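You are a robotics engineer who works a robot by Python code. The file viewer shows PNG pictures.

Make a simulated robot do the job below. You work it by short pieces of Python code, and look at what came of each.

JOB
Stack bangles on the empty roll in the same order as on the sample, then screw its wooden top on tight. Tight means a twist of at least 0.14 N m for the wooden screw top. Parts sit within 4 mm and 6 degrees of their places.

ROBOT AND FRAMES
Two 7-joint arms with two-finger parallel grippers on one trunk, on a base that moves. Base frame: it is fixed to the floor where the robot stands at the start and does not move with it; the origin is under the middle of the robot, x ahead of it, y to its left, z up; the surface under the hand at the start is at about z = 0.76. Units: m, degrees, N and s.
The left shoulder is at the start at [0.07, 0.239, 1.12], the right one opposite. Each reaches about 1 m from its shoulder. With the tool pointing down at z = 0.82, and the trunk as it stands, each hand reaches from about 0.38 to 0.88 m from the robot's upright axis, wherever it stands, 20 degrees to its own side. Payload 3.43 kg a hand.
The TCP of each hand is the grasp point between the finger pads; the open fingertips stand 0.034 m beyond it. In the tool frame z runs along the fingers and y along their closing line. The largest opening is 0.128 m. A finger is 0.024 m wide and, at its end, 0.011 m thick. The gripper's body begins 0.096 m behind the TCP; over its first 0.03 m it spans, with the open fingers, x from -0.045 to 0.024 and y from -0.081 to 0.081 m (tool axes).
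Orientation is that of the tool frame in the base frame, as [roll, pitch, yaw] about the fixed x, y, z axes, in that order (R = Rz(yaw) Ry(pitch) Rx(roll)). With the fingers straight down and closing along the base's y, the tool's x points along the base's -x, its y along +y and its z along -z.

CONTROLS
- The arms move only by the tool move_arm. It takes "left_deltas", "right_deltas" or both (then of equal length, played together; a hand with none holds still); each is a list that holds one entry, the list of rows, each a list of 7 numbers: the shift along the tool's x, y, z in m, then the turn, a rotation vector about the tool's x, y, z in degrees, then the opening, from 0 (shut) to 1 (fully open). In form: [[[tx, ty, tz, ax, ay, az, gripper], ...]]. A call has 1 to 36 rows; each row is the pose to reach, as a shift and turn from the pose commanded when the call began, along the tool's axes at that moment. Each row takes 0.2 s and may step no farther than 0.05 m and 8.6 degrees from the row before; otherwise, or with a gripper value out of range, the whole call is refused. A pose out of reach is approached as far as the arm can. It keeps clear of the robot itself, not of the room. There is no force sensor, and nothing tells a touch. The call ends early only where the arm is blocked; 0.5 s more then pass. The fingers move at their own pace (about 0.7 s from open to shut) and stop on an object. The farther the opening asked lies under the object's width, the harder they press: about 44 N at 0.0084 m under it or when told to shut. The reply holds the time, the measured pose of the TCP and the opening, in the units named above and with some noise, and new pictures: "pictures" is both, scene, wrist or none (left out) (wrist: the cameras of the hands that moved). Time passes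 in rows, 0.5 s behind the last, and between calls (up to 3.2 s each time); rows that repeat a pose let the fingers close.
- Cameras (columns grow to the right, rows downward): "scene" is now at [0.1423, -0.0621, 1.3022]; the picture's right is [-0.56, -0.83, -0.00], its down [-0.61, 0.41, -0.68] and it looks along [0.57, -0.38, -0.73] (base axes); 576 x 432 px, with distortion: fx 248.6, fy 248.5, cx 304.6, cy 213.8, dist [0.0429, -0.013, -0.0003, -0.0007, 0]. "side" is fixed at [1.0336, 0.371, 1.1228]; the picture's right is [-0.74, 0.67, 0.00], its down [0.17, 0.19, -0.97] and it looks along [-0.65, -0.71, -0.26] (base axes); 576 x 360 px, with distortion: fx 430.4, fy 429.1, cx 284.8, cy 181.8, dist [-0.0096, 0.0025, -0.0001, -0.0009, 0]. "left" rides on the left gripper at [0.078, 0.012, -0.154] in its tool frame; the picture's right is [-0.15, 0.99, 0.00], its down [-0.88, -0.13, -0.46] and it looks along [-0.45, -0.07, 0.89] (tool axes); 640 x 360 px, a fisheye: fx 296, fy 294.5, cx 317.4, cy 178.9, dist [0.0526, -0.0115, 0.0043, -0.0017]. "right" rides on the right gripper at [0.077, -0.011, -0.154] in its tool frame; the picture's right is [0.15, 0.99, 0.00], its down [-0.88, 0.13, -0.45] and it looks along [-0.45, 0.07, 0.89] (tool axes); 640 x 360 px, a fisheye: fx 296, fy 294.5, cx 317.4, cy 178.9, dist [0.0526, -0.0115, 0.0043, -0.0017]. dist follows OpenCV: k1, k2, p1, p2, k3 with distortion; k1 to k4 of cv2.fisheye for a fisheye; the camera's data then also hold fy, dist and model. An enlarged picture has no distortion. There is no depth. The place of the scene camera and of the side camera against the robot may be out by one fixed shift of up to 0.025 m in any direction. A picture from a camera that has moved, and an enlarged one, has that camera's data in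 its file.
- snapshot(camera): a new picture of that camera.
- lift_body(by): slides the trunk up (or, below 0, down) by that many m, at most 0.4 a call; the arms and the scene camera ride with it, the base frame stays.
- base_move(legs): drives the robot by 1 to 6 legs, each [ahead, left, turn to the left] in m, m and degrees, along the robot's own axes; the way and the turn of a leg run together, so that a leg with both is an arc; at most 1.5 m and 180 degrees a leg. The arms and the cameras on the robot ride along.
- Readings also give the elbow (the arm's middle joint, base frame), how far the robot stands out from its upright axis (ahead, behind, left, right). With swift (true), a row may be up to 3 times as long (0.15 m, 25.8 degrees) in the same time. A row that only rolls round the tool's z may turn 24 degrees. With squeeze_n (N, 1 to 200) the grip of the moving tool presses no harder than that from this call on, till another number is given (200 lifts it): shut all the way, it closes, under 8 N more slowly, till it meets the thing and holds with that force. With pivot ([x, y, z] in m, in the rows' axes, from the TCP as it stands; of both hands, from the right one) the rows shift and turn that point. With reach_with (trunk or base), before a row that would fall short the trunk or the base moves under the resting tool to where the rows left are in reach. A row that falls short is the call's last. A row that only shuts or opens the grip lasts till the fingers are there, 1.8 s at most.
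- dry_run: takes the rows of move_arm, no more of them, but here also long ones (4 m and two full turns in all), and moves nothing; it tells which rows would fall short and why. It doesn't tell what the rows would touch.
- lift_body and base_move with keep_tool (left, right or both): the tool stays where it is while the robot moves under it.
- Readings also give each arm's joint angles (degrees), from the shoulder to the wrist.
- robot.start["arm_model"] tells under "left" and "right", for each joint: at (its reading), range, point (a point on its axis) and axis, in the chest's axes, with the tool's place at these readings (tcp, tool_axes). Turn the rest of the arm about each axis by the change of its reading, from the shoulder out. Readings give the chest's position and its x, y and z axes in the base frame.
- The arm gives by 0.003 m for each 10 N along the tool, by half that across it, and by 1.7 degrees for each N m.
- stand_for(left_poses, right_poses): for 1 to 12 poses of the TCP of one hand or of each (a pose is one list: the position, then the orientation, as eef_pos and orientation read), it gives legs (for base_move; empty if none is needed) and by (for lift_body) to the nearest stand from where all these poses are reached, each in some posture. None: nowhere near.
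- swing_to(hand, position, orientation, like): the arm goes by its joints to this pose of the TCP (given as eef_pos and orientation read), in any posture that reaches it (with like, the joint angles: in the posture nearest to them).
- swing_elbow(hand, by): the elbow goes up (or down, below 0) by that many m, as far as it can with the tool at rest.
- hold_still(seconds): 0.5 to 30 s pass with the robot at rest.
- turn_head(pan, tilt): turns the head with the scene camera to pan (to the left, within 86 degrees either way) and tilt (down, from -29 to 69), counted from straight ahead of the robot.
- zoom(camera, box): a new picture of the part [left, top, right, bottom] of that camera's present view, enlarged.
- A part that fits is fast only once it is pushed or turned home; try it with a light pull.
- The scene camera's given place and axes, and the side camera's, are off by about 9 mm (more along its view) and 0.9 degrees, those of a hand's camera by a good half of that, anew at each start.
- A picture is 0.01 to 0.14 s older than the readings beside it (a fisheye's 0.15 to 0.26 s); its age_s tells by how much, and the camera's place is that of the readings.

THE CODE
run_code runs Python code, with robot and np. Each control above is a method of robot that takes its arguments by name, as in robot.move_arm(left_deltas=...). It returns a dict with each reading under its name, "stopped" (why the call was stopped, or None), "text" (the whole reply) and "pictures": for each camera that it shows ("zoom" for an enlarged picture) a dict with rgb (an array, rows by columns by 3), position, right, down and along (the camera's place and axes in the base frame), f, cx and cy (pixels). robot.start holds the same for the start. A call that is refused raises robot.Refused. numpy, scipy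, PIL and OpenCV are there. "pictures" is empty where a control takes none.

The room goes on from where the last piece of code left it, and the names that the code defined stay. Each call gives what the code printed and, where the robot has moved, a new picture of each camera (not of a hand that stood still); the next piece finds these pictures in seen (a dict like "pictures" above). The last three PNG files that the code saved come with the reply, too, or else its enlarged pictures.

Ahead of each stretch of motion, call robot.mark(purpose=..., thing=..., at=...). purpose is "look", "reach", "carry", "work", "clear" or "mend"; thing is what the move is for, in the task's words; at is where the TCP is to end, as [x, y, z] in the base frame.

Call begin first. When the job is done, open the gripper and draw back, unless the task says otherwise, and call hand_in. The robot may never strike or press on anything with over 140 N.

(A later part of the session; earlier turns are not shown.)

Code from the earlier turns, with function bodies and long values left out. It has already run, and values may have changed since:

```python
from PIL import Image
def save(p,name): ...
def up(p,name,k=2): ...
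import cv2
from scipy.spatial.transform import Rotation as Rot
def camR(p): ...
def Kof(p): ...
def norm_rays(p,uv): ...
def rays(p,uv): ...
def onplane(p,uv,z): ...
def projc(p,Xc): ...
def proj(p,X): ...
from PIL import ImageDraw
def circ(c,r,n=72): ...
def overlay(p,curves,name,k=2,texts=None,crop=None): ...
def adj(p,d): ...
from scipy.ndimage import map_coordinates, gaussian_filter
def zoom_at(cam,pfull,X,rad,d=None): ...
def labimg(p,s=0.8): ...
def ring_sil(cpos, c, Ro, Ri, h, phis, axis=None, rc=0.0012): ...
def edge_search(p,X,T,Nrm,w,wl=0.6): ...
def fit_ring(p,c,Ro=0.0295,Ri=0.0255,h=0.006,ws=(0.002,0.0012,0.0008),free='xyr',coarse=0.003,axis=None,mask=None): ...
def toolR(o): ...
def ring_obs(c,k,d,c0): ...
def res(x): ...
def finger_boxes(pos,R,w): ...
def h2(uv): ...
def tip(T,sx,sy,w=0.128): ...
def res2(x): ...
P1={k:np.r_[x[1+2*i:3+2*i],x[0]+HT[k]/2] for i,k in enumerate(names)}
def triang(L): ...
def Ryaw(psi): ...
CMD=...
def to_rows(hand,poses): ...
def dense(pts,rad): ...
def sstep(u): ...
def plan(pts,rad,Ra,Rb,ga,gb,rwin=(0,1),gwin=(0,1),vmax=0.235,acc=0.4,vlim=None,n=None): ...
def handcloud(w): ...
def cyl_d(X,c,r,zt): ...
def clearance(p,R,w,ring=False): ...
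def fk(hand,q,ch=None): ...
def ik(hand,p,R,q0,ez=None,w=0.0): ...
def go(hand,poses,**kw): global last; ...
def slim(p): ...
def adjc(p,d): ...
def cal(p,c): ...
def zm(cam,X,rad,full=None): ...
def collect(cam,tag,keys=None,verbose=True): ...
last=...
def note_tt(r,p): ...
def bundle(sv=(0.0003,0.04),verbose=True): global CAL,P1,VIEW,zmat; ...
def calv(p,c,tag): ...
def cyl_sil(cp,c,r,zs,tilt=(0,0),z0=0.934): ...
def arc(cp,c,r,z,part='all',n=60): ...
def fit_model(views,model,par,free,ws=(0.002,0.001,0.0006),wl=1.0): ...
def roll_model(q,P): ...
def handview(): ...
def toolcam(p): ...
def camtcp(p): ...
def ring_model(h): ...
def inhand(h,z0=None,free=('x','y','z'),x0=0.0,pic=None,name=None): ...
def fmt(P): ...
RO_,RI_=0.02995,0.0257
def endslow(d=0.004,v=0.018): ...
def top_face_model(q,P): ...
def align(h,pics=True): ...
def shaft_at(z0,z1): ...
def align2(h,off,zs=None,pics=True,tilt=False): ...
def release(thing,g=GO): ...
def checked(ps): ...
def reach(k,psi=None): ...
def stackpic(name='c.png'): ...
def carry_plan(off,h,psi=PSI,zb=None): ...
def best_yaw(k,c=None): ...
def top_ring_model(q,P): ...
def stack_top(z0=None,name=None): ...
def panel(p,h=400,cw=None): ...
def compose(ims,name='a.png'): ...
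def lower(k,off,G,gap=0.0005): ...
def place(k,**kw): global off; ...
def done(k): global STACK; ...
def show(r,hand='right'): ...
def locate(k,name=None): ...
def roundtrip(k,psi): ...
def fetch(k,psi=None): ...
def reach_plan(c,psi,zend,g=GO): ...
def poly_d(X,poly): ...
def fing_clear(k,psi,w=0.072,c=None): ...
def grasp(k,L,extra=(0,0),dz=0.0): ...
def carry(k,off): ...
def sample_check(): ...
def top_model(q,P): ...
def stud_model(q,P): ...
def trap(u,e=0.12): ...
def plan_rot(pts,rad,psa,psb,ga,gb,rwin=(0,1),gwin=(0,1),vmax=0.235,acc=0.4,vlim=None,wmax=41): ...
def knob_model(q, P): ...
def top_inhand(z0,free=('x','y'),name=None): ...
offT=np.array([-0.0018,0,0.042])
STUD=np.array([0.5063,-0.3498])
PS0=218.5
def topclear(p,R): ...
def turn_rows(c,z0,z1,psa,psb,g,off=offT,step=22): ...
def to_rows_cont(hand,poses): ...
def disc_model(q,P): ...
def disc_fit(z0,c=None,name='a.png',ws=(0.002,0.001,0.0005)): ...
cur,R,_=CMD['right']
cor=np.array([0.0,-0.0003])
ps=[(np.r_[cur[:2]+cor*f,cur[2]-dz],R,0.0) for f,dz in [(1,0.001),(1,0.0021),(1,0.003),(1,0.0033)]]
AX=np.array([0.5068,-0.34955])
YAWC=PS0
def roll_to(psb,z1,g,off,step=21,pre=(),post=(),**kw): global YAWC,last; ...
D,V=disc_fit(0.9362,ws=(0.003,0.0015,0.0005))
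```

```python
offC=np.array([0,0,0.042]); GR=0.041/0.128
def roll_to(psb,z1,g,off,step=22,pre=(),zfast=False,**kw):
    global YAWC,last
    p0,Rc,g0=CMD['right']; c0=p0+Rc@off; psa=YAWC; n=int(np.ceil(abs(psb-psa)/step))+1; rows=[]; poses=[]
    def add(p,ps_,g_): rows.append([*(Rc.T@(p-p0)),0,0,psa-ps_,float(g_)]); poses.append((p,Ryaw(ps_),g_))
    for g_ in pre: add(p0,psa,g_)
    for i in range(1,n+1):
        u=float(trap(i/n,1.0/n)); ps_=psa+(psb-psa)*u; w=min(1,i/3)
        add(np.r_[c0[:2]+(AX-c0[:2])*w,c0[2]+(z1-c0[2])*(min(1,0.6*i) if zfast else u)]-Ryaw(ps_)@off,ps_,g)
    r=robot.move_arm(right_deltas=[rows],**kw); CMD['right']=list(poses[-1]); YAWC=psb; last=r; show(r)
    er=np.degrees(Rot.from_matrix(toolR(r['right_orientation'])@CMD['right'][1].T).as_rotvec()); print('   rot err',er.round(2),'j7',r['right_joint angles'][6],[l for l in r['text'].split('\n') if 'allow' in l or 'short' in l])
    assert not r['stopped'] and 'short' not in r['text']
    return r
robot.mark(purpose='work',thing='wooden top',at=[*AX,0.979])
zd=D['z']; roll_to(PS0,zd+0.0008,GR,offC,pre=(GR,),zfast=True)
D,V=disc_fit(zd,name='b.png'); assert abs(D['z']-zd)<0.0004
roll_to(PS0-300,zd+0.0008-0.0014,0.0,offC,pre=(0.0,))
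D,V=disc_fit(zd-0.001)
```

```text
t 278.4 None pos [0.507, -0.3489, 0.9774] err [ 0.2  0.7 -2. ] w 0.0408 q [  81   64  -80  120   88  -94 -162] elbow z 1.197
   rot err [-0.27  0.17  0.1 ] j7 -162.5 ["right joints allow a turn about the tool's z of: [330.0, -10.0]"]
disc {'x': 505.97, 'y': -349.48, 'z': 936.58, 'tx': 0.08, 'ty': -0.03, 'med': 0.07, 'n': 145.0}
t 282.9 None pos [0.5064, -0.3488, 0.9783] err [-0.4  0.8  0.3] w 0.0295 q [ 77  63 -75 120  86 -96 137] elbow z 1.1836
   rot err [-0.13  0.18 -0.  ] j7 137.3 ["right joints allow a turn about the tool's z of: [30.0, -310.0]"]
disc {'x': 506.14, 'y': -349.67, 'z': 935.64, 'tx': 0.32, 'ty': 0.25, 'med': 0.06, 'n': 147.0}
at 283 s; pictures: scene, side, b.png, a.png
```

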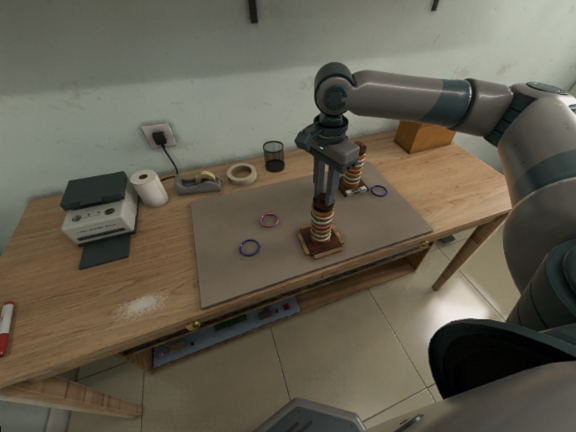

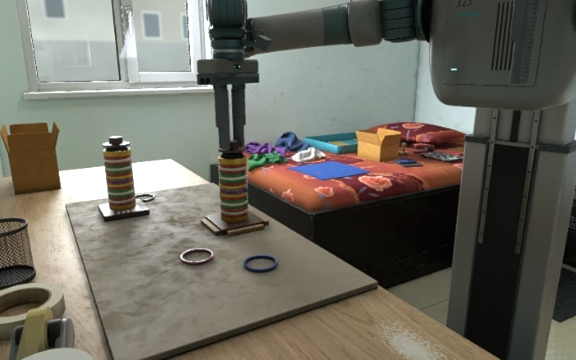

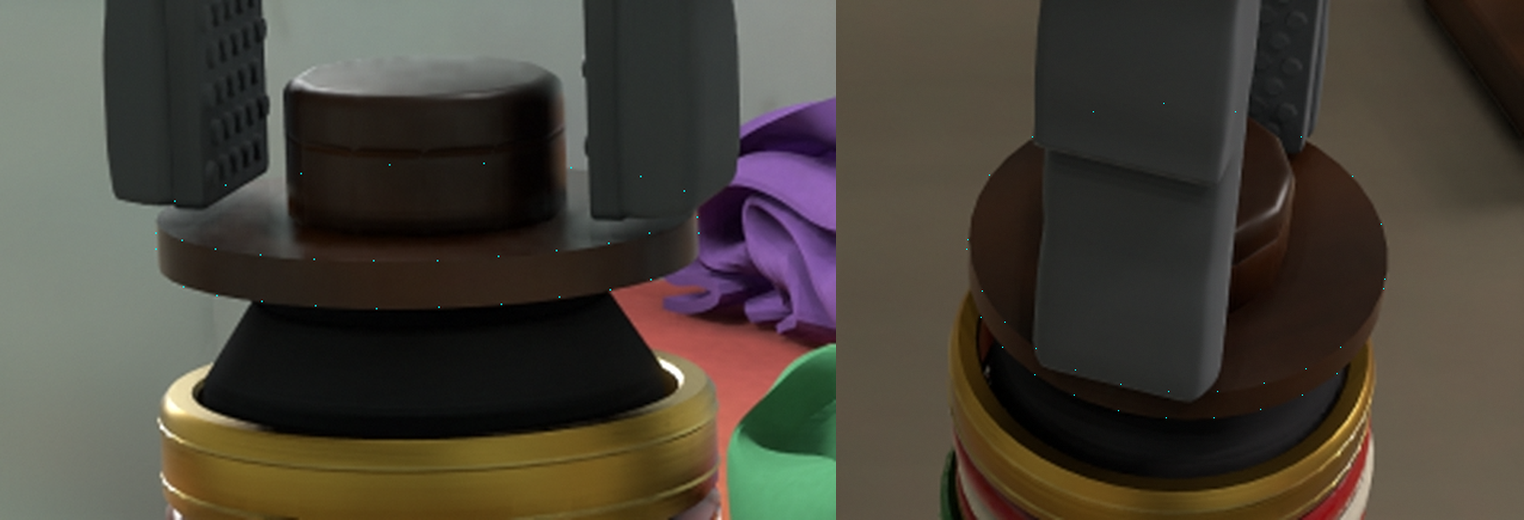

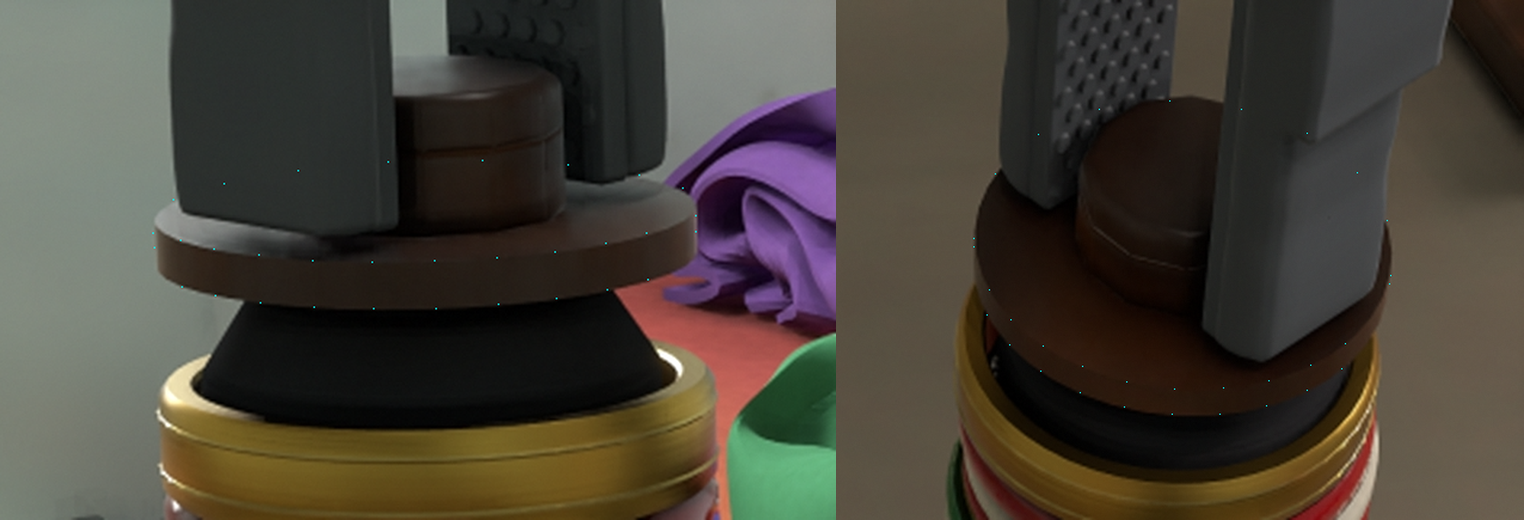

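```python
zd=D['z']; HZ=[zd]
DS,_=disc_fit(0.9325,c=np.array([0.654,-0.5945]),name='b.png',ws=(0.003,0.0015,0.0005))
robot.mark(purpose='work',thing='wooden top',at=[*AX,0.976])
for i in range(2):
    roll_to(PS0,zd+0.0006,GR,offC,pre=(GR,),zfast=True)
    roll_to(PS0-300,zd+0.0006-0.0012,0.0,offC,pre=(0.0,))
    D,V=disc_fit(zd-0.001); print('down mm',round((zd-D['z'])*1000,2)); dz=zd-D['z']; zd=D['z']; HZ.append(zd)
    if dz<0.0008: break
```

```text
disc {'x': 653.8, 'y': -594.96, 'z': 932.74, 'tx': -0.07, 'ty': -0.01, 'med': 0.08, 'n': 151.0}
t 286.9 None pos [0.5063, -0.3484, 0.9786] err [-0.5  1.2  0.4] w 0.0413 q [  80   63  -79  120   87  -94 -163] elbow z 1.1945
   rot err [-0.14  0.02  0.3 ] j7 -162.7 ["right joints allow a turn about the tool's z of: [330.0, -10.0]"]
t 291.5 None pos [0.5074, -0.3493, 0.9779] err [0.6 0.3 0.9] w 0.0287 q [ 78  63 -76 120  87 -95 137] elbow z 1.1883
   rot err [-0.1  -0.01 -0.  ] j7 137.4 ["right joints allow a turn about the tool's z of: [30.0, -310.0]"]
disc {'x': 506.21, 'y': -349.8, 'z': 934.5, 'tx': 0.15, 'ty': 0.09, 'med': 0.04, 'n': 155.0}
down mm 1.14
t 295.5 None pos [0.5075, -0.3491, 0.9774] err [0.7 0.5 0.3] w 0.0406 q [  80   64  -79  120   87  -94 -163] elbow z 1.1942
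   rot err [ 0.34 -0.11  0.2 ] j7 -162.9 ["right joints allow a turn about the tool's z of: [330.0, -10.0]"]
t 300.1 None pos [0.5069, -0.349, 0.977] err [0.1 0.6 1.1] w 0.0287 q [ 78  63 -76 120  87 -95 137] elbow z 1.1865
   rot err [0.07 0.21 0.1 ] j7 137.2 ["right joints allow a turn about the tool's z of: [30.0, -310.0]"]
disc {'x': 506.31, 'y': -349.67, 'z': 933.48, 'tx': 0.1, 'ty': 0.15, 'med': 0.04, 'n': 145.0}
down mm 1.02
at 300 s; pictures: scene, side, b.png, a.png
```

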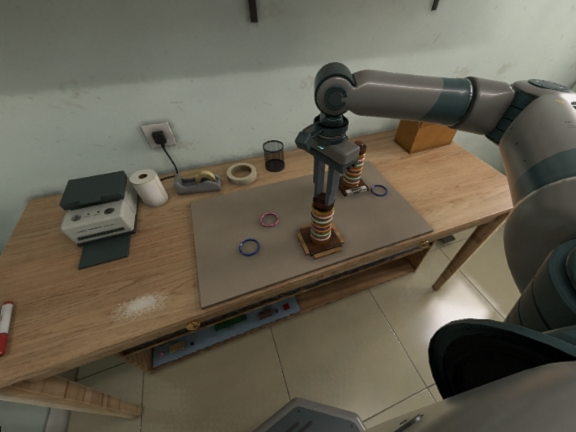

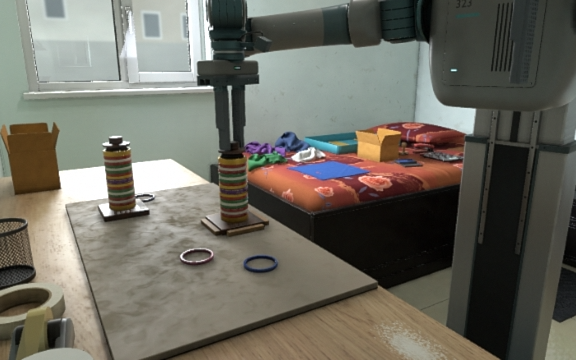

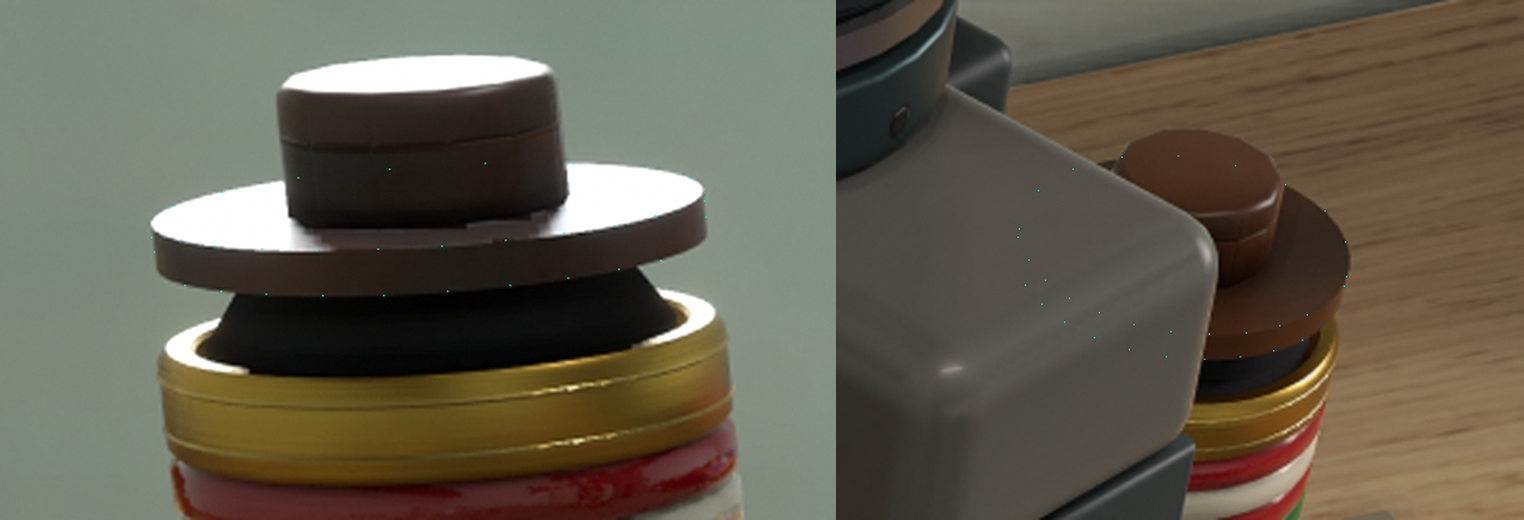

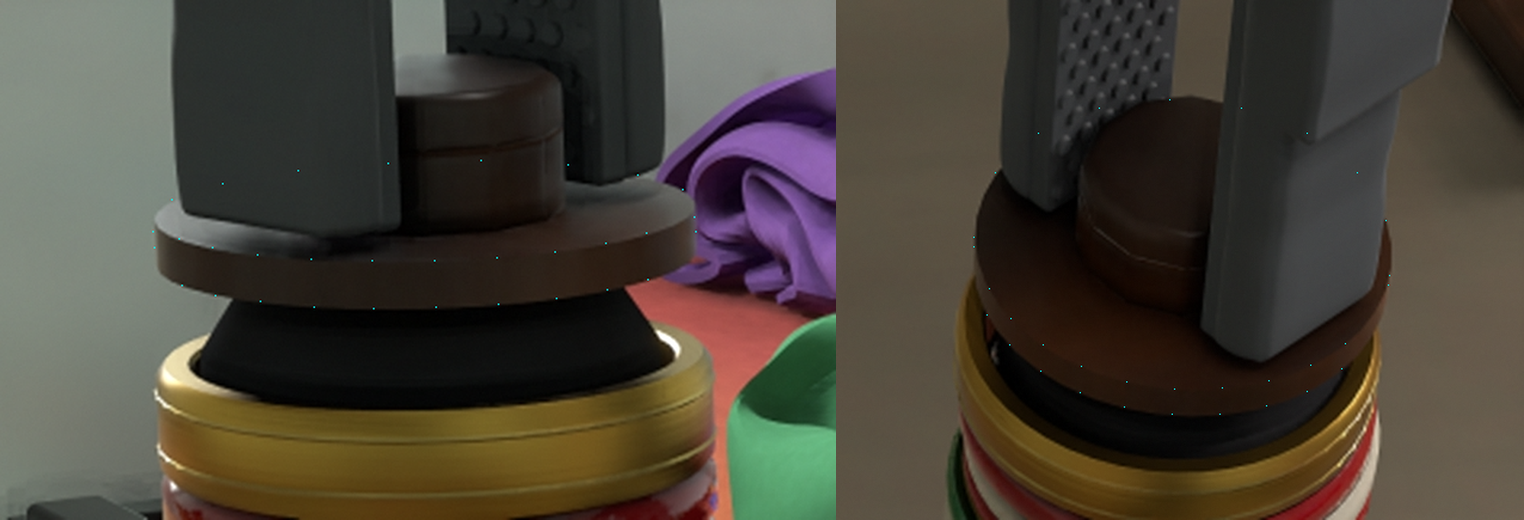

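```python
def poly_model(q,P):
    X=[];T=[];N=[]
    for i in range(12):
        a=P['ph']+np.radians(30*i); n=np.array([np.cos(a),np.sin(a),0]); t=np.array([-n[1],n[0],0])
        if abs(n[1])>0.95 or (n[0]>0.3): continue
        for s_ in (-.0025,-.0012,0,.0012,.0025): X.append(np.array([P['x'],P['y'],P['z']])+n*P['r']+t*s_); T.append(t); N.append(n)
    return np.array(X),np.array(T),np.array(N)
def stand_yaw():
    z=calv(zm('side',[0.506,-0.35,0.78],0.085),'side','start'); z2=cal(zm('scene',[0.506,-0.35,0.78],0.085),'scene')
    def m(q,P):
        X=[];T=[];N=[]
        for i in range(4):
            a=P['a']+np.pi/2*i; n=np.array([np.cos(a),np.sin(a),0]); t=np.array([-n[1],n[0],0])
            for s_ in np.r_[np.linspace(-.046,-.03,8),np.linspace(.03,.046,8)]: X.append(np.array([P['x'],P['y'],0.7838])+n*P['r']+t*s_); T.append(t); N.append(n)
        return np.array(X),np.array(T),np.array(N)
    F=fit_model([z,z2],m,dict(x=0.506,y=-0.3498,a=np.radians(-11.5),r=0.05),['x','y','a','r'],ws=(0.002,0.001,0.0005)); return round(np.degrees(F['a']),2),round(F['x']*1000,2),round(F['y']*1000,2),F['n']
TW=[]
def twist_state(name='a.png'):
    z=robot.zoom(camera='right',box=[283,120,353,190])['pictures']['zoom']; T=camtcp(z)
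    lag_cam=np.degrees(Rot.from_matrix(T[1]@CMD['right'][1].T).as_rotvec())[2]; lag_read=np.degrees(Rot.from_matrix(toolR(last['right_orientation'])@CMD['right'][1].T).as_rotvec())[2]
    print('yaw cmd',YAWC,'lag cam',round(lag_cam,2),'lag reading',round(lag_read,2),'w',last['right_grip_width'],'stand',stand_yaw())
    im=Image.fromarray(np.clip((z['rgb']/255.)**0.6*255,0,255).astype(np.uint8)).resize((420,420),Image.LANCZOS); TW.append(im); compose(TW[-3:],name)
twist_state()
roll_to(PS0,zd+0.0006,GR,offC,pre=(GR,),zfast=True); print(stand_yaw())
roll_to(PS0-210,zd+0.0006-0.0008,0.0,offC,pre=(0.0,))
D,V=disc_fit(zd-0.0007,name='b.png'); twist_state()
```

```text
yaw cmd -81.5 lag cam 0.21 lag reading 0.1 w 0.0287 stand (np.float64(-12.26), np.float64(506.1), np.float64(-351.05), 64)
t 304.0 None pos [0.5071, -0.3487, 0.9771] err [0.3 0.9 1. ] w 0.0411 q [  81   64  -80  120   87  -93 -163] elbow z 1.1943
   rot err [0.08 0.06 0.1 ] j7 -162.7 ["right joints allow a turn about the tool's z of: [330.0, -10.0]"]
(np.float64(-12.22), np.float64(506.09), np.float64(-351.08), 66)
t 307.8 None pos [0.5067, -0.3491, 0.9765] err [-0.1  0.5  1.2] w 0.0294 q [ 78  63 -77 120  86 -95  47] elbow z 1.1887
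   rot err [-0.2  -0.03  0.1 ] j7 47.3 ["right joints allow a turn about the tool's z of: [120.0, -220.0]"]
disc {'x': 506.46, 'y': -349.7, 'z': 932.78, 'tx': 0.22, 'ty': 0.08, 'med': 0.06, 'n': 160.0}
yaw cmd 8.5 lag cam 0.11 lag reading 0.1 w 0.0294 stand (np.float64(-12.23), np.float64(506.56), np.float64(-349.22), 84)
at 308 s; pictures: scene, right, side, b.png, a.png
```

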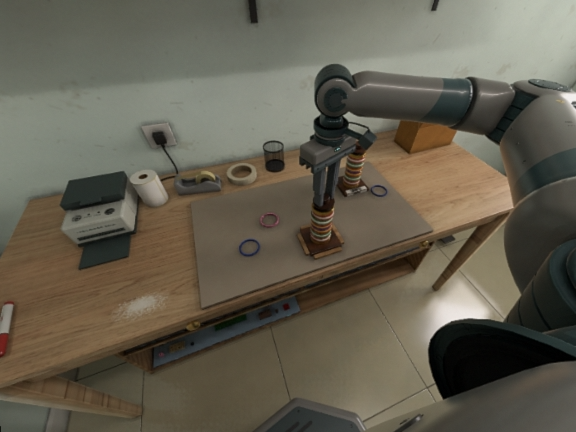

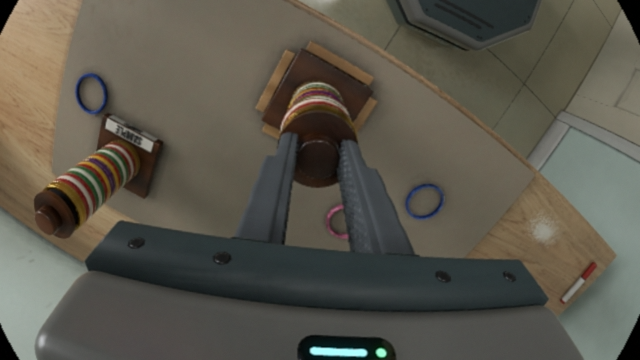

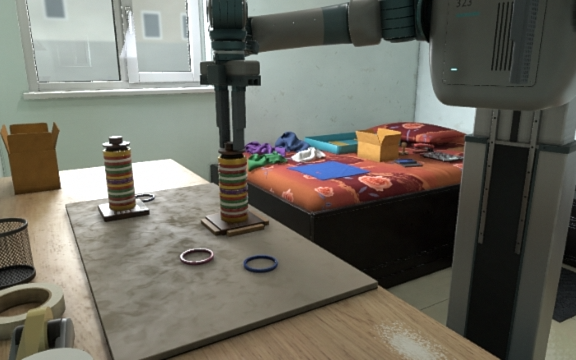

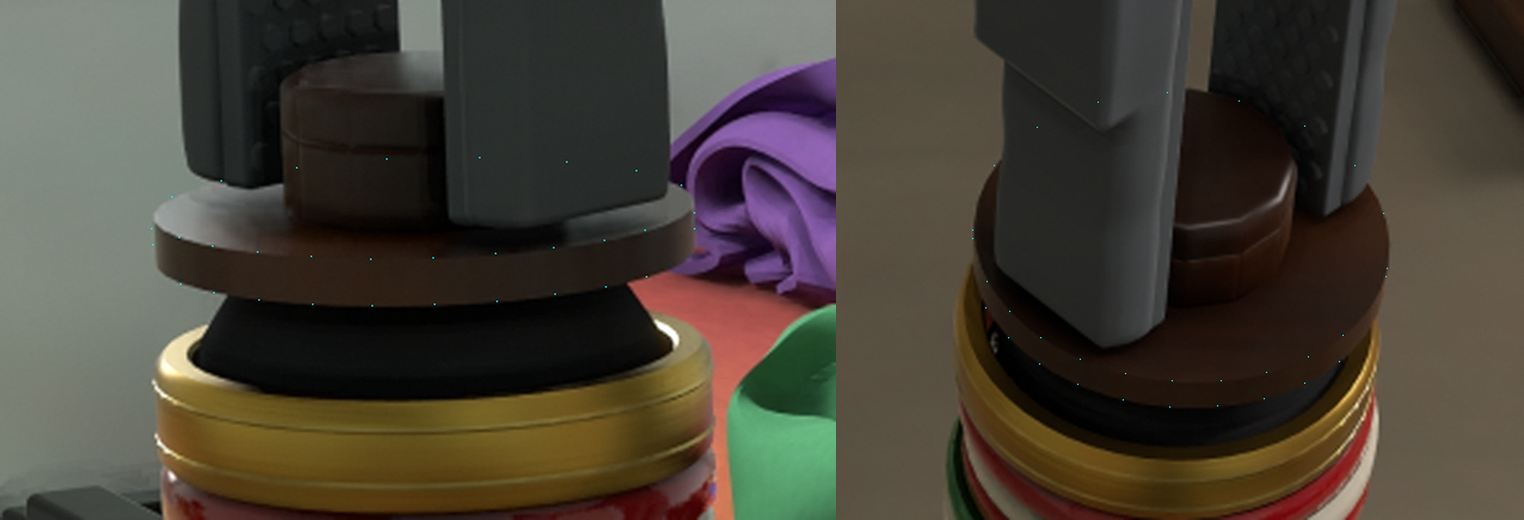

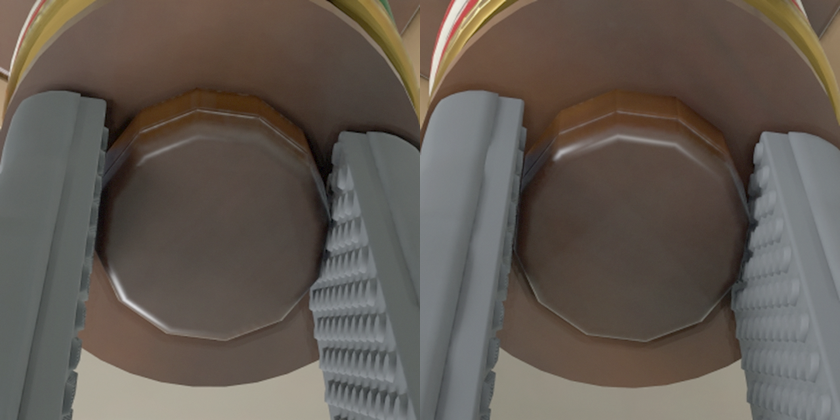

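```python
zc=(CMD['right'][0]+CMD['right'][1]@offC)[2]
robot.mark(purpose='work',thing='wooden top',at=[*AX,0.975])
roll_to(YAWC-40,zc-0.0001,0.0,offC,step=8)
D,V=disc_fit(0.9327,name='b.png'); twist_state()
```

```text
t 309.7 None pos [0.5068, -0.3503, 0.9753] err [ 0.  -0.7  0.1] w 0.0291 q [ 78  63 -77 120  87 -95  87] elbow z 1.1897
   rot err [0.21 0.34 0.1 ] j7 86.9 ["right joints allow a turn about the tool's z of: [80.0, -260.0]"]
disc {'x': 505.93, 'y': -349.86, 'z': 932.62, 'tx': 0.01, 'ty': -0.06, 'med': 0.06, 'n': 177.0}
yaw cmd -31.5 lag cam 0.09 lag reading 0.1 w 0.0291 stand (np.float64(-12.64), np.float64(505.75), np.float64(-351.26), 63)
at 310 s; pictures: scene, right, side, b.png, a.png
```

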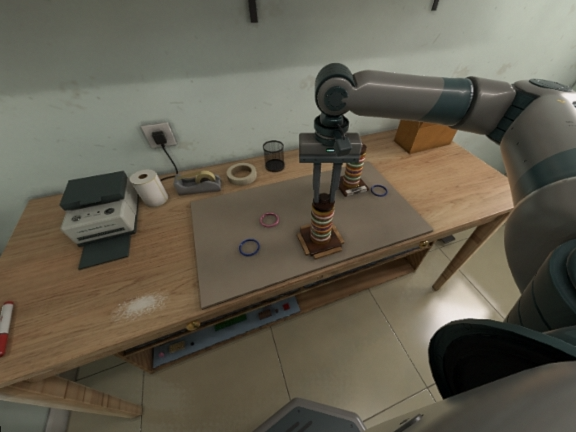

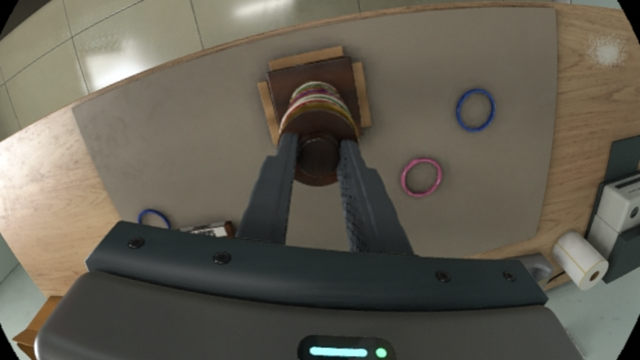

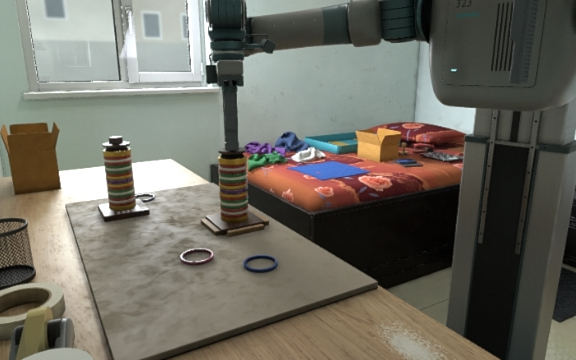

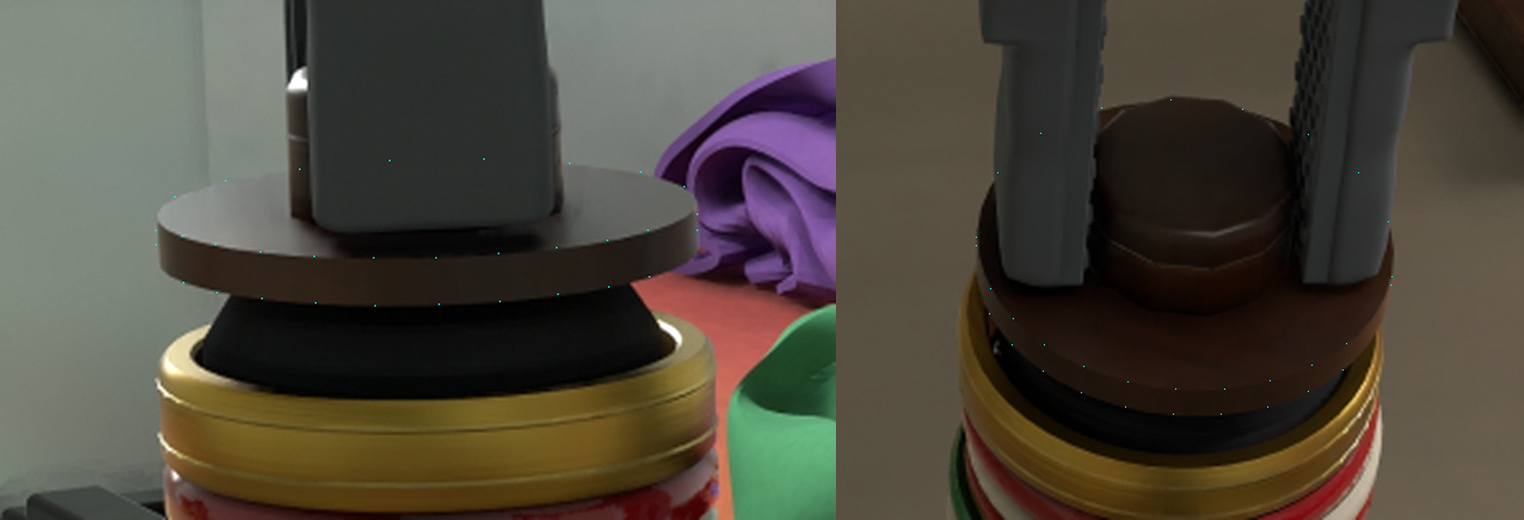

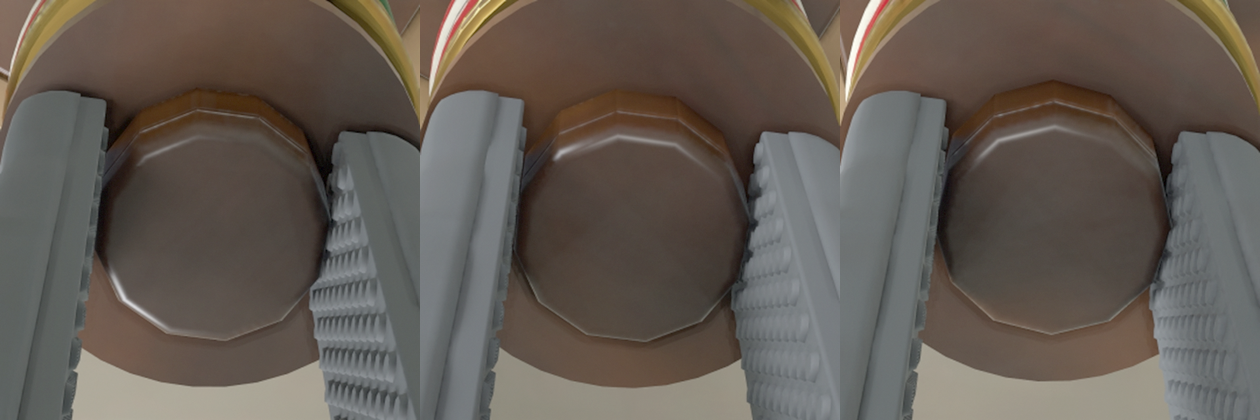

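```python
def knob_phase(pic=None,name=None):
    z=pic or robot.zoom(camera='right',box=[283,120,353,190])['pictures']['zoom']; q=toolcam(z)
    Lm=cv2.cvtColor(z['rgb'],cv2.COLOR_RGB2GRAY).astype(np.float32); Lm=np.log(Lm+6); Rg=np.clip(gaussian_filter(Lm,1.2)-gaussian_filter(Lm,4.0),-0.05,0.12)
    def pts(v):
        x,y,ph,r1,r2=v; out=[]
        for r_,dz,a0,a1 in [(r1,0,115,245),(r2,0.0065,-55,55)]:
            a=np.radians(np.linspace(a0,a1,120)); rr=r_/np.cos((a-ph+np.pi/12)%(np.pi/6)-np.pi/12)
            out.append(np.c_[x+rr*np.cos(a),y+rr*np.sin(a),a*0+0.0225+dz])
        return np.concatenate(out)
    def sc(v): uv=proj(q,pts(v)); return -map_coordinates(Rg,[uv[:,1],uv[:,0]],order=1).mean()
    from scipy.optimize import minimize
    best=None
    for ph in np.radians(np.arange(0,30,5)):
        for x in (-0.0015,-0.0005,0.0005,0.0015):
            r=minimize(lambda u:sc([u[0]*1e-3,u[1]*1e-3,u[2]*0.1,u[3]*1e-3,u[4]*1e-3])+0.002*((u[3]-13.9)**2+(u[4]-14.7)**2+u[1]**2),[x*1e3,0,ph*10,13.9,14.7],method='Nelder-Mead',options=dict(xatol=1e-2,fatol=1e-5,initial_simplex=np.array([x*1e3,0,ph*10,13.9,14.7])+np.r_[np.zeros((1,5)),np.eye(5)*0.3]))
            if best is None or r.fun<best.fun: best=r
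    u=best.x; ph=np.degrees(u[2]*0.1)%30
    im=Image.fromarray(np.clip((z['rgb']/255.)**0.6*255,0,255).astype(np.uint8)); d=ImageDraw.Draw(im)
    for p in proj(q,pts([u[0]*1e-3,u[1]*1e-3,u[2]*0.1,u[3]*1e-3,u[4]*1e-3]))[::4]: d.point(tuple(p),fill=(0,255,255))
    TW.append(im); compose(TW[-1:],name or 'a.png')
    print('knob flats at',round(ph,1),'deg in the tool; in the room',round((YAWC-ph)%30,1),'fit',u.round(2),round(best.fun,4)); return ph
TW=[]; ph0=knob_phase()
print(last['right_joint angles'])
```

```text
knob flats at 7.9 deg in the tool; in the room 20.6 fit [ 1.01 -0.08  1.37 14.23 13.83] -0.1097
[78.3, 63.4, -77.0, 119.7, 86.8, -94.7, 86.9]
at 310 s; pictures: a.png
```

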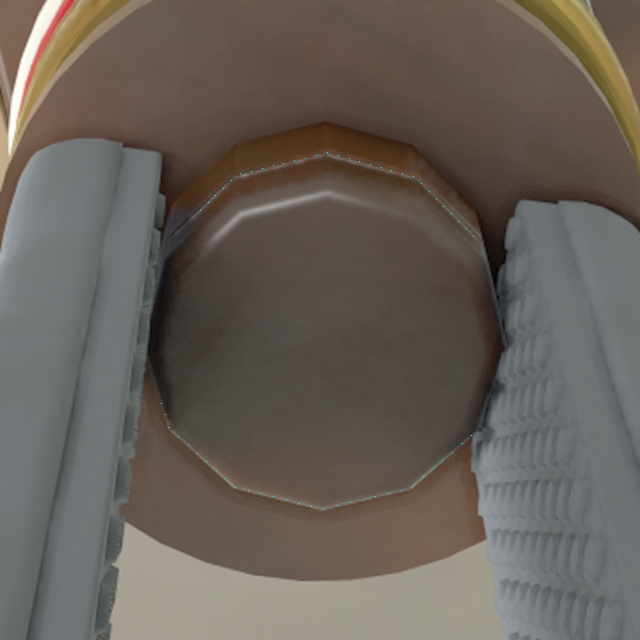

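```python
zc=(CMD['right'][0]+CMD['right'][1]@offC)[2]
robot.mark(purpose='work',thing='wooden top',at=[*AX,0.975])
roll_to(YAWC-15,zc,0.0,offC,step=4,pre=(0.0,),squeeze_n=28)
twist_state('b.png'); TW=[]; ph1=knob_phase(); D,V=disc_fit(0.9327,name='b.png')
```

```text
t 311.5 None pos [0.5066, -0.35, 0.9754] err [-0.2 -0.4  0.2] w 0.0283 q [ 78  63 -76 120  86 -95 102] elbow z 1.1841
   rot err [-0.14  0.29  0.7 ] j7 101.6 ["right joints allow a turn about the tool's z of: [70.0, -270.0]"]
yaw cmd -46.5 lag cam 0.7 lag reading 0.7 w 0.0283 stand (np.float64(-12.69), np.float64(505.67), np.float64(-351.39), 68)
knob flats at 7.1 deg in the tool; in the room 6.4 fit [ 0.83 -0.08  6.48 14.18 13.86] -0.1101
disc {'x': 505.98, 'y': -349.62, 'z': 932.65, 'tx': 0.01, 'ty': 0.07, 'med': 0.05, 'n': 171.0}
at 311 s; pictures: scene, right, side, a.png, b.png
```

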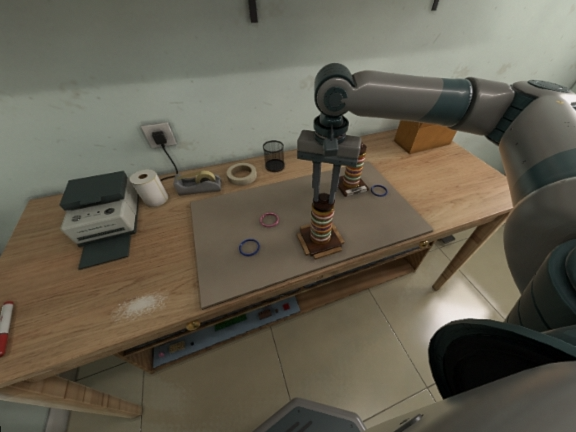

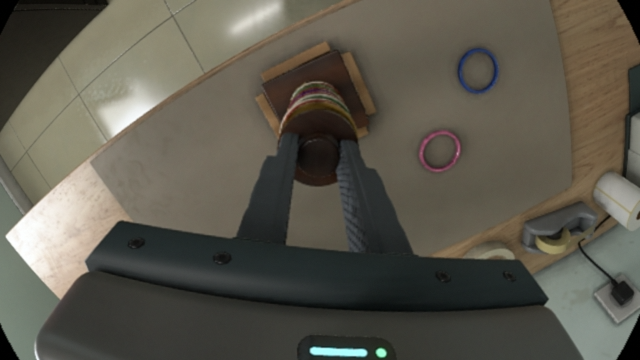

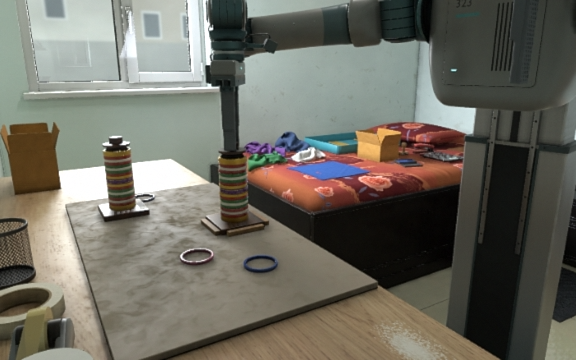

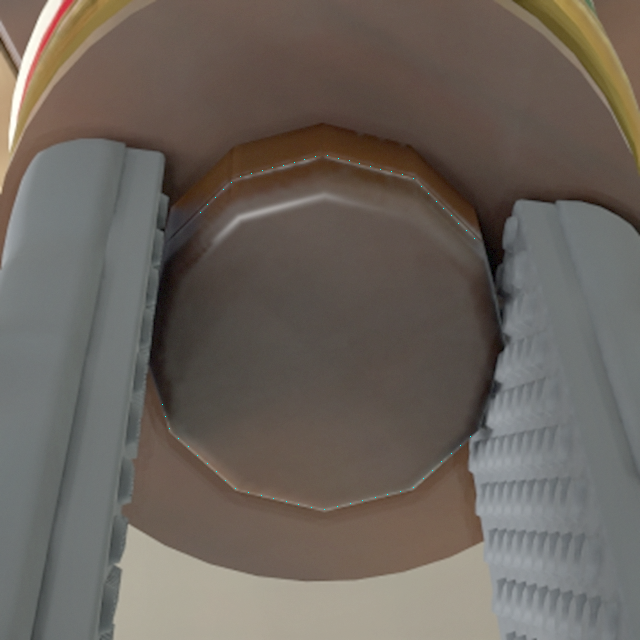

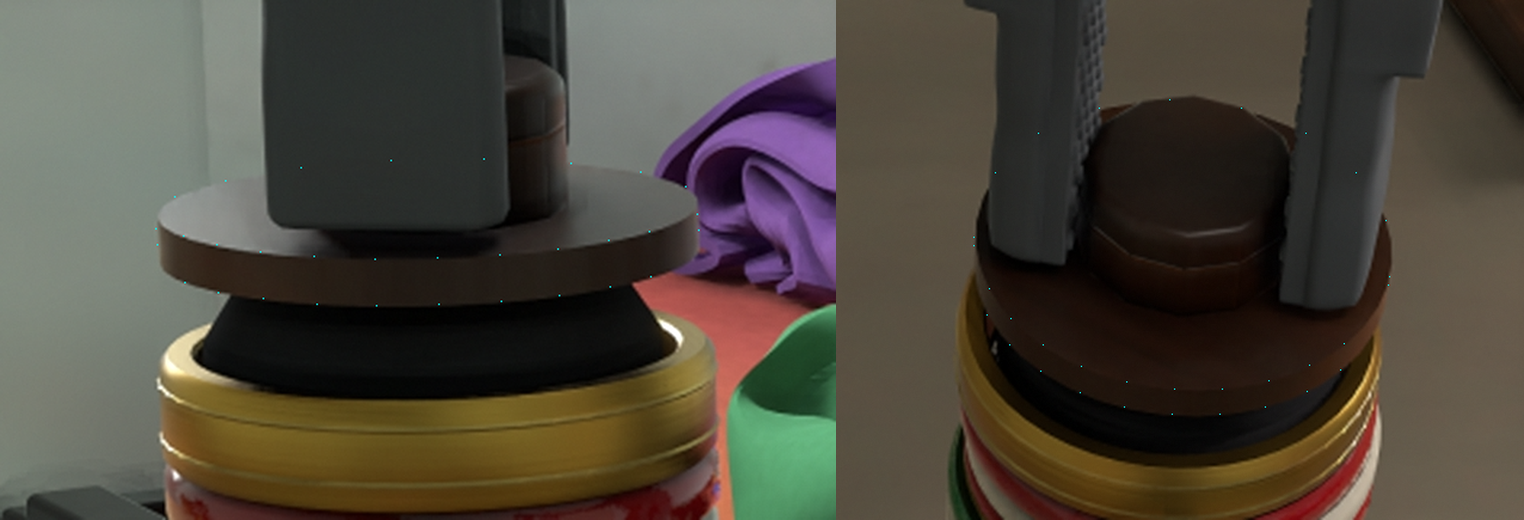

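```python
zA=robot.zoom(camera='right',box=[380,40,520,180])['pictures']['zoom']; sA=robot.zoom(camera='scene',box=[310,188,336,214])['pictures']['zoom']
j7=last['right_joint angles'][6]
cur,R,_=CMD['right']; robot.mark(purpose='clear',thing='wooden top',at=[*AX,1.06])
r=go('right',[(cur,R,0.05/0.128)])
twist_state('b.png'); TW=[]; ph2=knob_phase(name='b.png'); print('j7',j7,'->',r['right_joint angles'])
zB=robot.zoom(camera='right',box=[380,40,520,180])['pictures']['zoom']; sB=robot.zoom(camera='scene',box=[310,188,336,214])['pictures']['zoom']
for k in ('B1','K'):
    an=[]
    for z in (zA,zB):
        q=cal({**z,**{a:zA[a] for a in('position','right','down','along')}},'right'); f=fit_ring(q,P1[k],RO_,RI_,0.0065,free='xyr',coarse=0.005); an.append(f['c'][:2] if f else None)
    if an[0] is not None and an[1] is not None:
        a0,a1=[np.degrees(np.arctan2(*(a-STUD)[::-1])) for a in an]; print(k,'apparent turn of the room',round(a1-a0,2),((an[1]-an[0])*1000).round(2))
compose([panel(sA),panel(sB)])
```

```text
t 312.0 None pos [0.5074, -0.3484, 0.9763] err [0.6 1.2 1.1] w 0.0506 q [ 78  63 -76 120  86 -95 102] elbow z 1.1862
yaw cmd -46.5 lag cam 0.24 lag reading 0.2 w 0.0506 stand (np.float64(-12.58), np.float64(506.06), np.float64(-349.94), 82)
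knob flats at 6.4 deg in the tool; in the room 7.1 fit [ 0.12 -0.74  6.35 13.68 14.25] -0.1124
j7 101.6 -> [77.9, 63.2, -76.4, 119.8, 86.5, -95.2, 102.1]
B1 apparent turn of the room 0.45 [-1.75  0.21]
K apparent turn of the room 0.36 [-0.84  0.8 ]
at 312 s; pictures: scene, right, side, b.png, a.png
```

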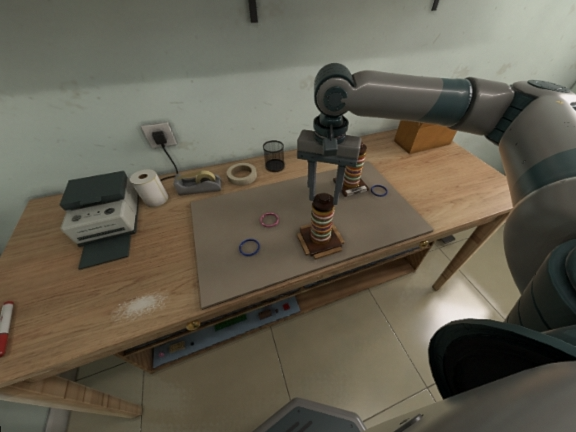

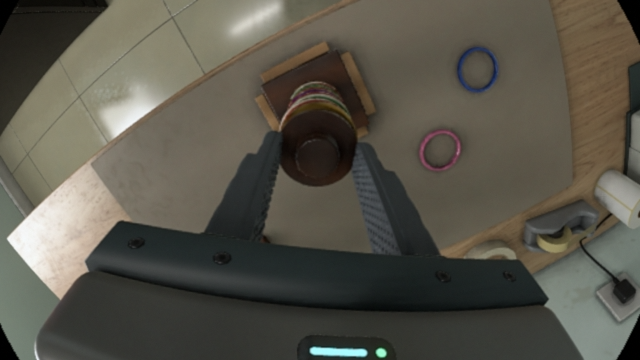

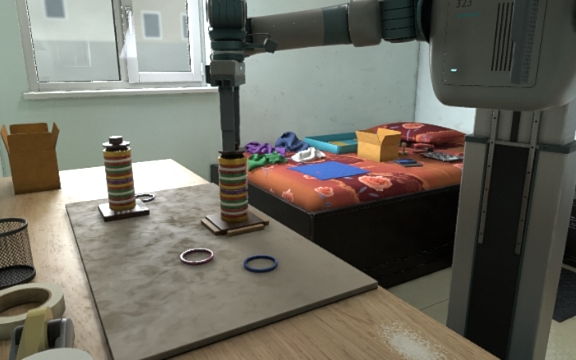

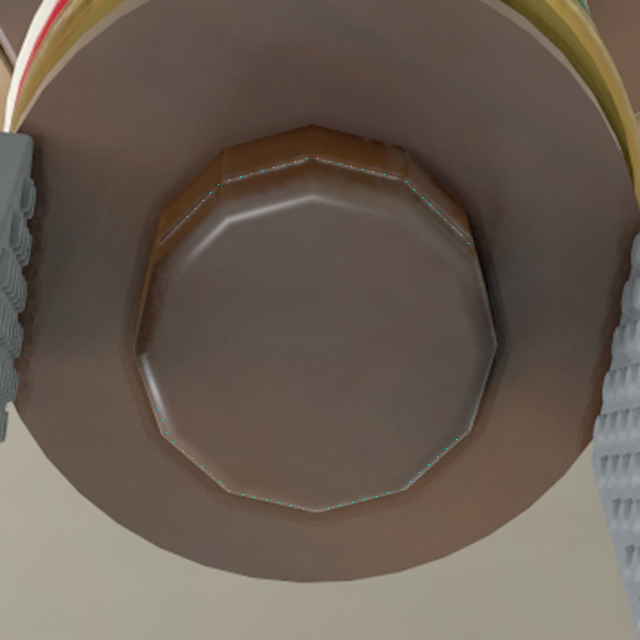

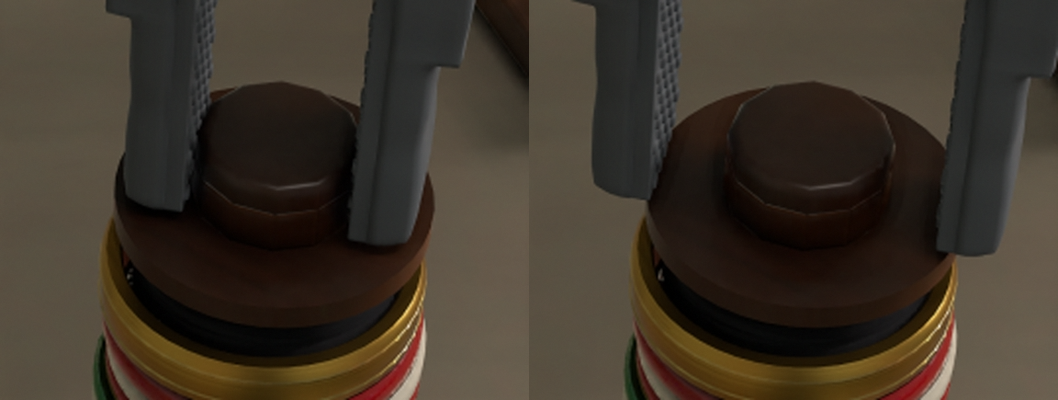

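```python
cur,R,g=CMD['right']; end=np.array([0.45,-0.42,1.08])
ps=checked(plan([cur,np.r_[cur[:2],1.05],end],[(0.04,0.05)],R,R,g,1.0,gwin=(0.1,0.8),vmax=0.18))
robot.mark(purpose='clear',thing='wooden top',at=end.tolist()); r=go('right',ps)
D,V=disc_fit(0.9327,name='b.png'); sample_check()
for k in ('B1','B2','K'):
    q=cal(zm('scene',P1[k],0.045),'scene'); f=fit_ring(q,P1[k],h=0.0065,free='xyr'); print(k,None if f is None else (((f['c']-P1[k])*1000).round(1),f['n']))
compose([panel(zm('side',[0.654,-0.594,0.865],0.235),900,cw=110),panel(zm('side',[0.506,-0.35,0.865],0.235),900,cw=110)],'a.png')
compose([panel(zm('scene',[0.506,-0.35,0.86],0.135),800,cw=150)],'b.png')
```

```text
t 313.9 None pos [0.4498, -0.4187, 1.0781] err [-0.2  1.3 -1.9] w 0.128 q [  86   75  -69  124   99 -105   96] elbow z 1.2239
disc {'x': 505.95, 'y': -349.81, 'z': 932.58, 'tx': 0.06, 'ty': -0.07, 'med': 0.06, 'n': 196.0}
sample shift px (0.7 mm each) [(np.int64(0), np.int64(0), 0.999), (np.int64(0), np.int64(0), 0.98)]
B1 (array([ 0.1, -0. ,  0. ]), 168)
B2 (array([-0.2,  0.1,  0. ]), 164)
K (array([-0. , -0.1,  0. ]), 187)
at 314 s; pictures: scene, right, side, a.png, b.png
```

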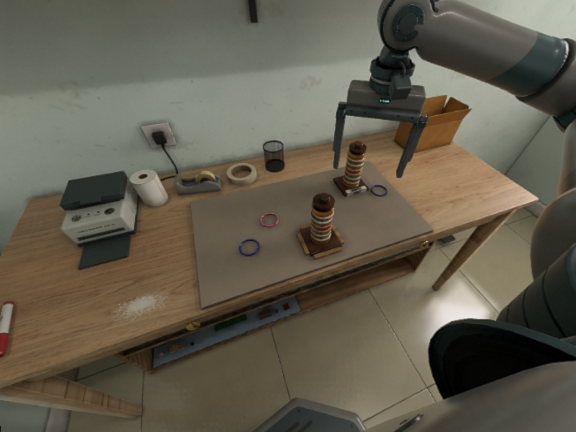

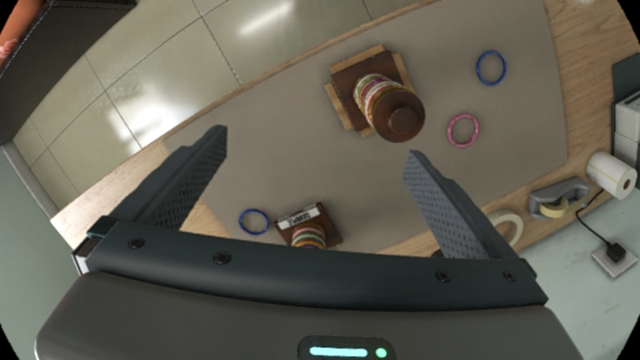

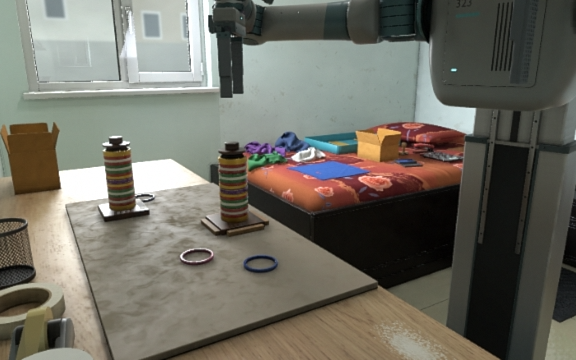

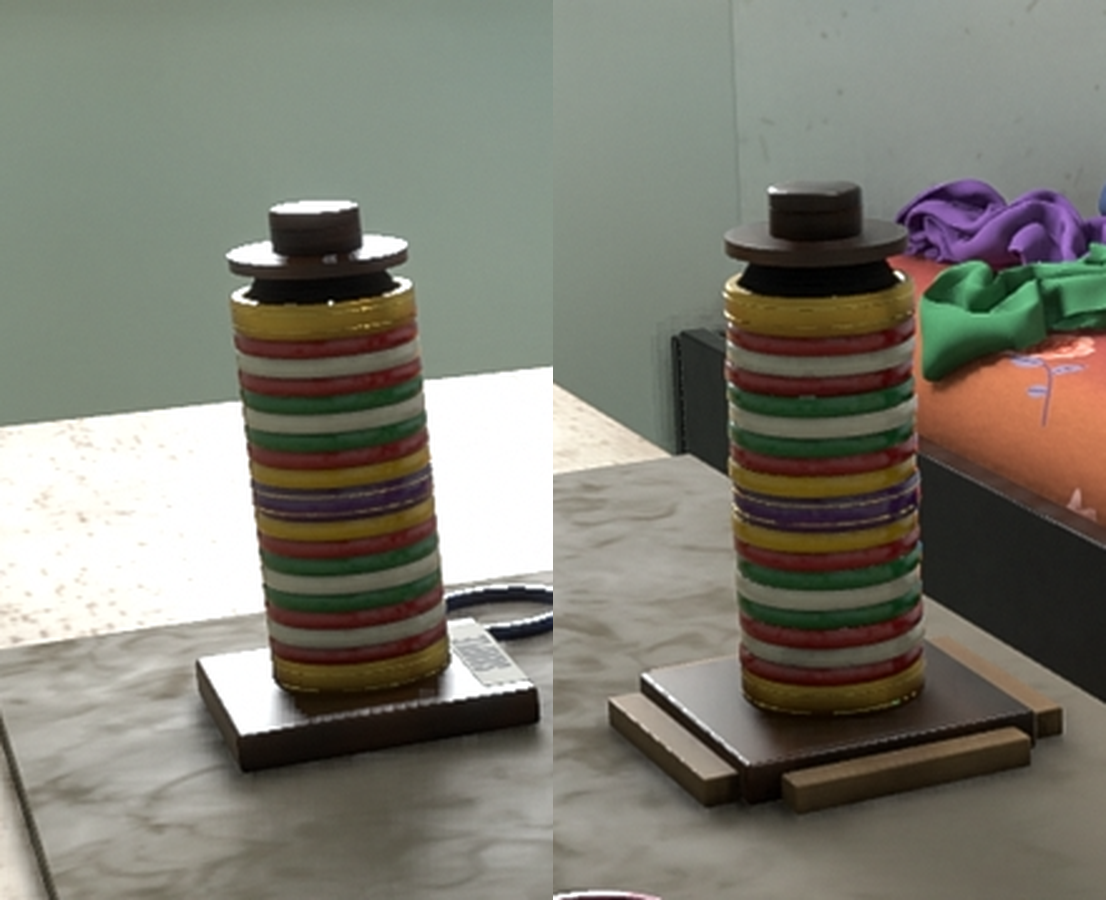

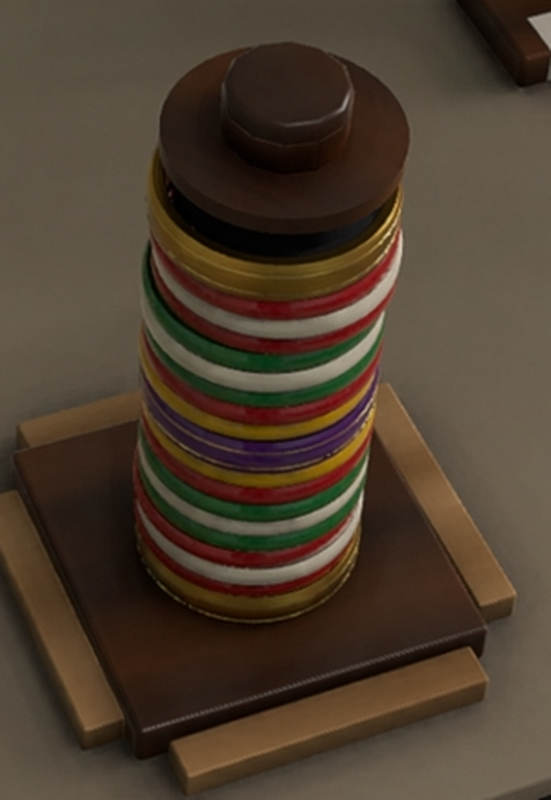

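Request:
hand_in()

```text
Handed in.
```

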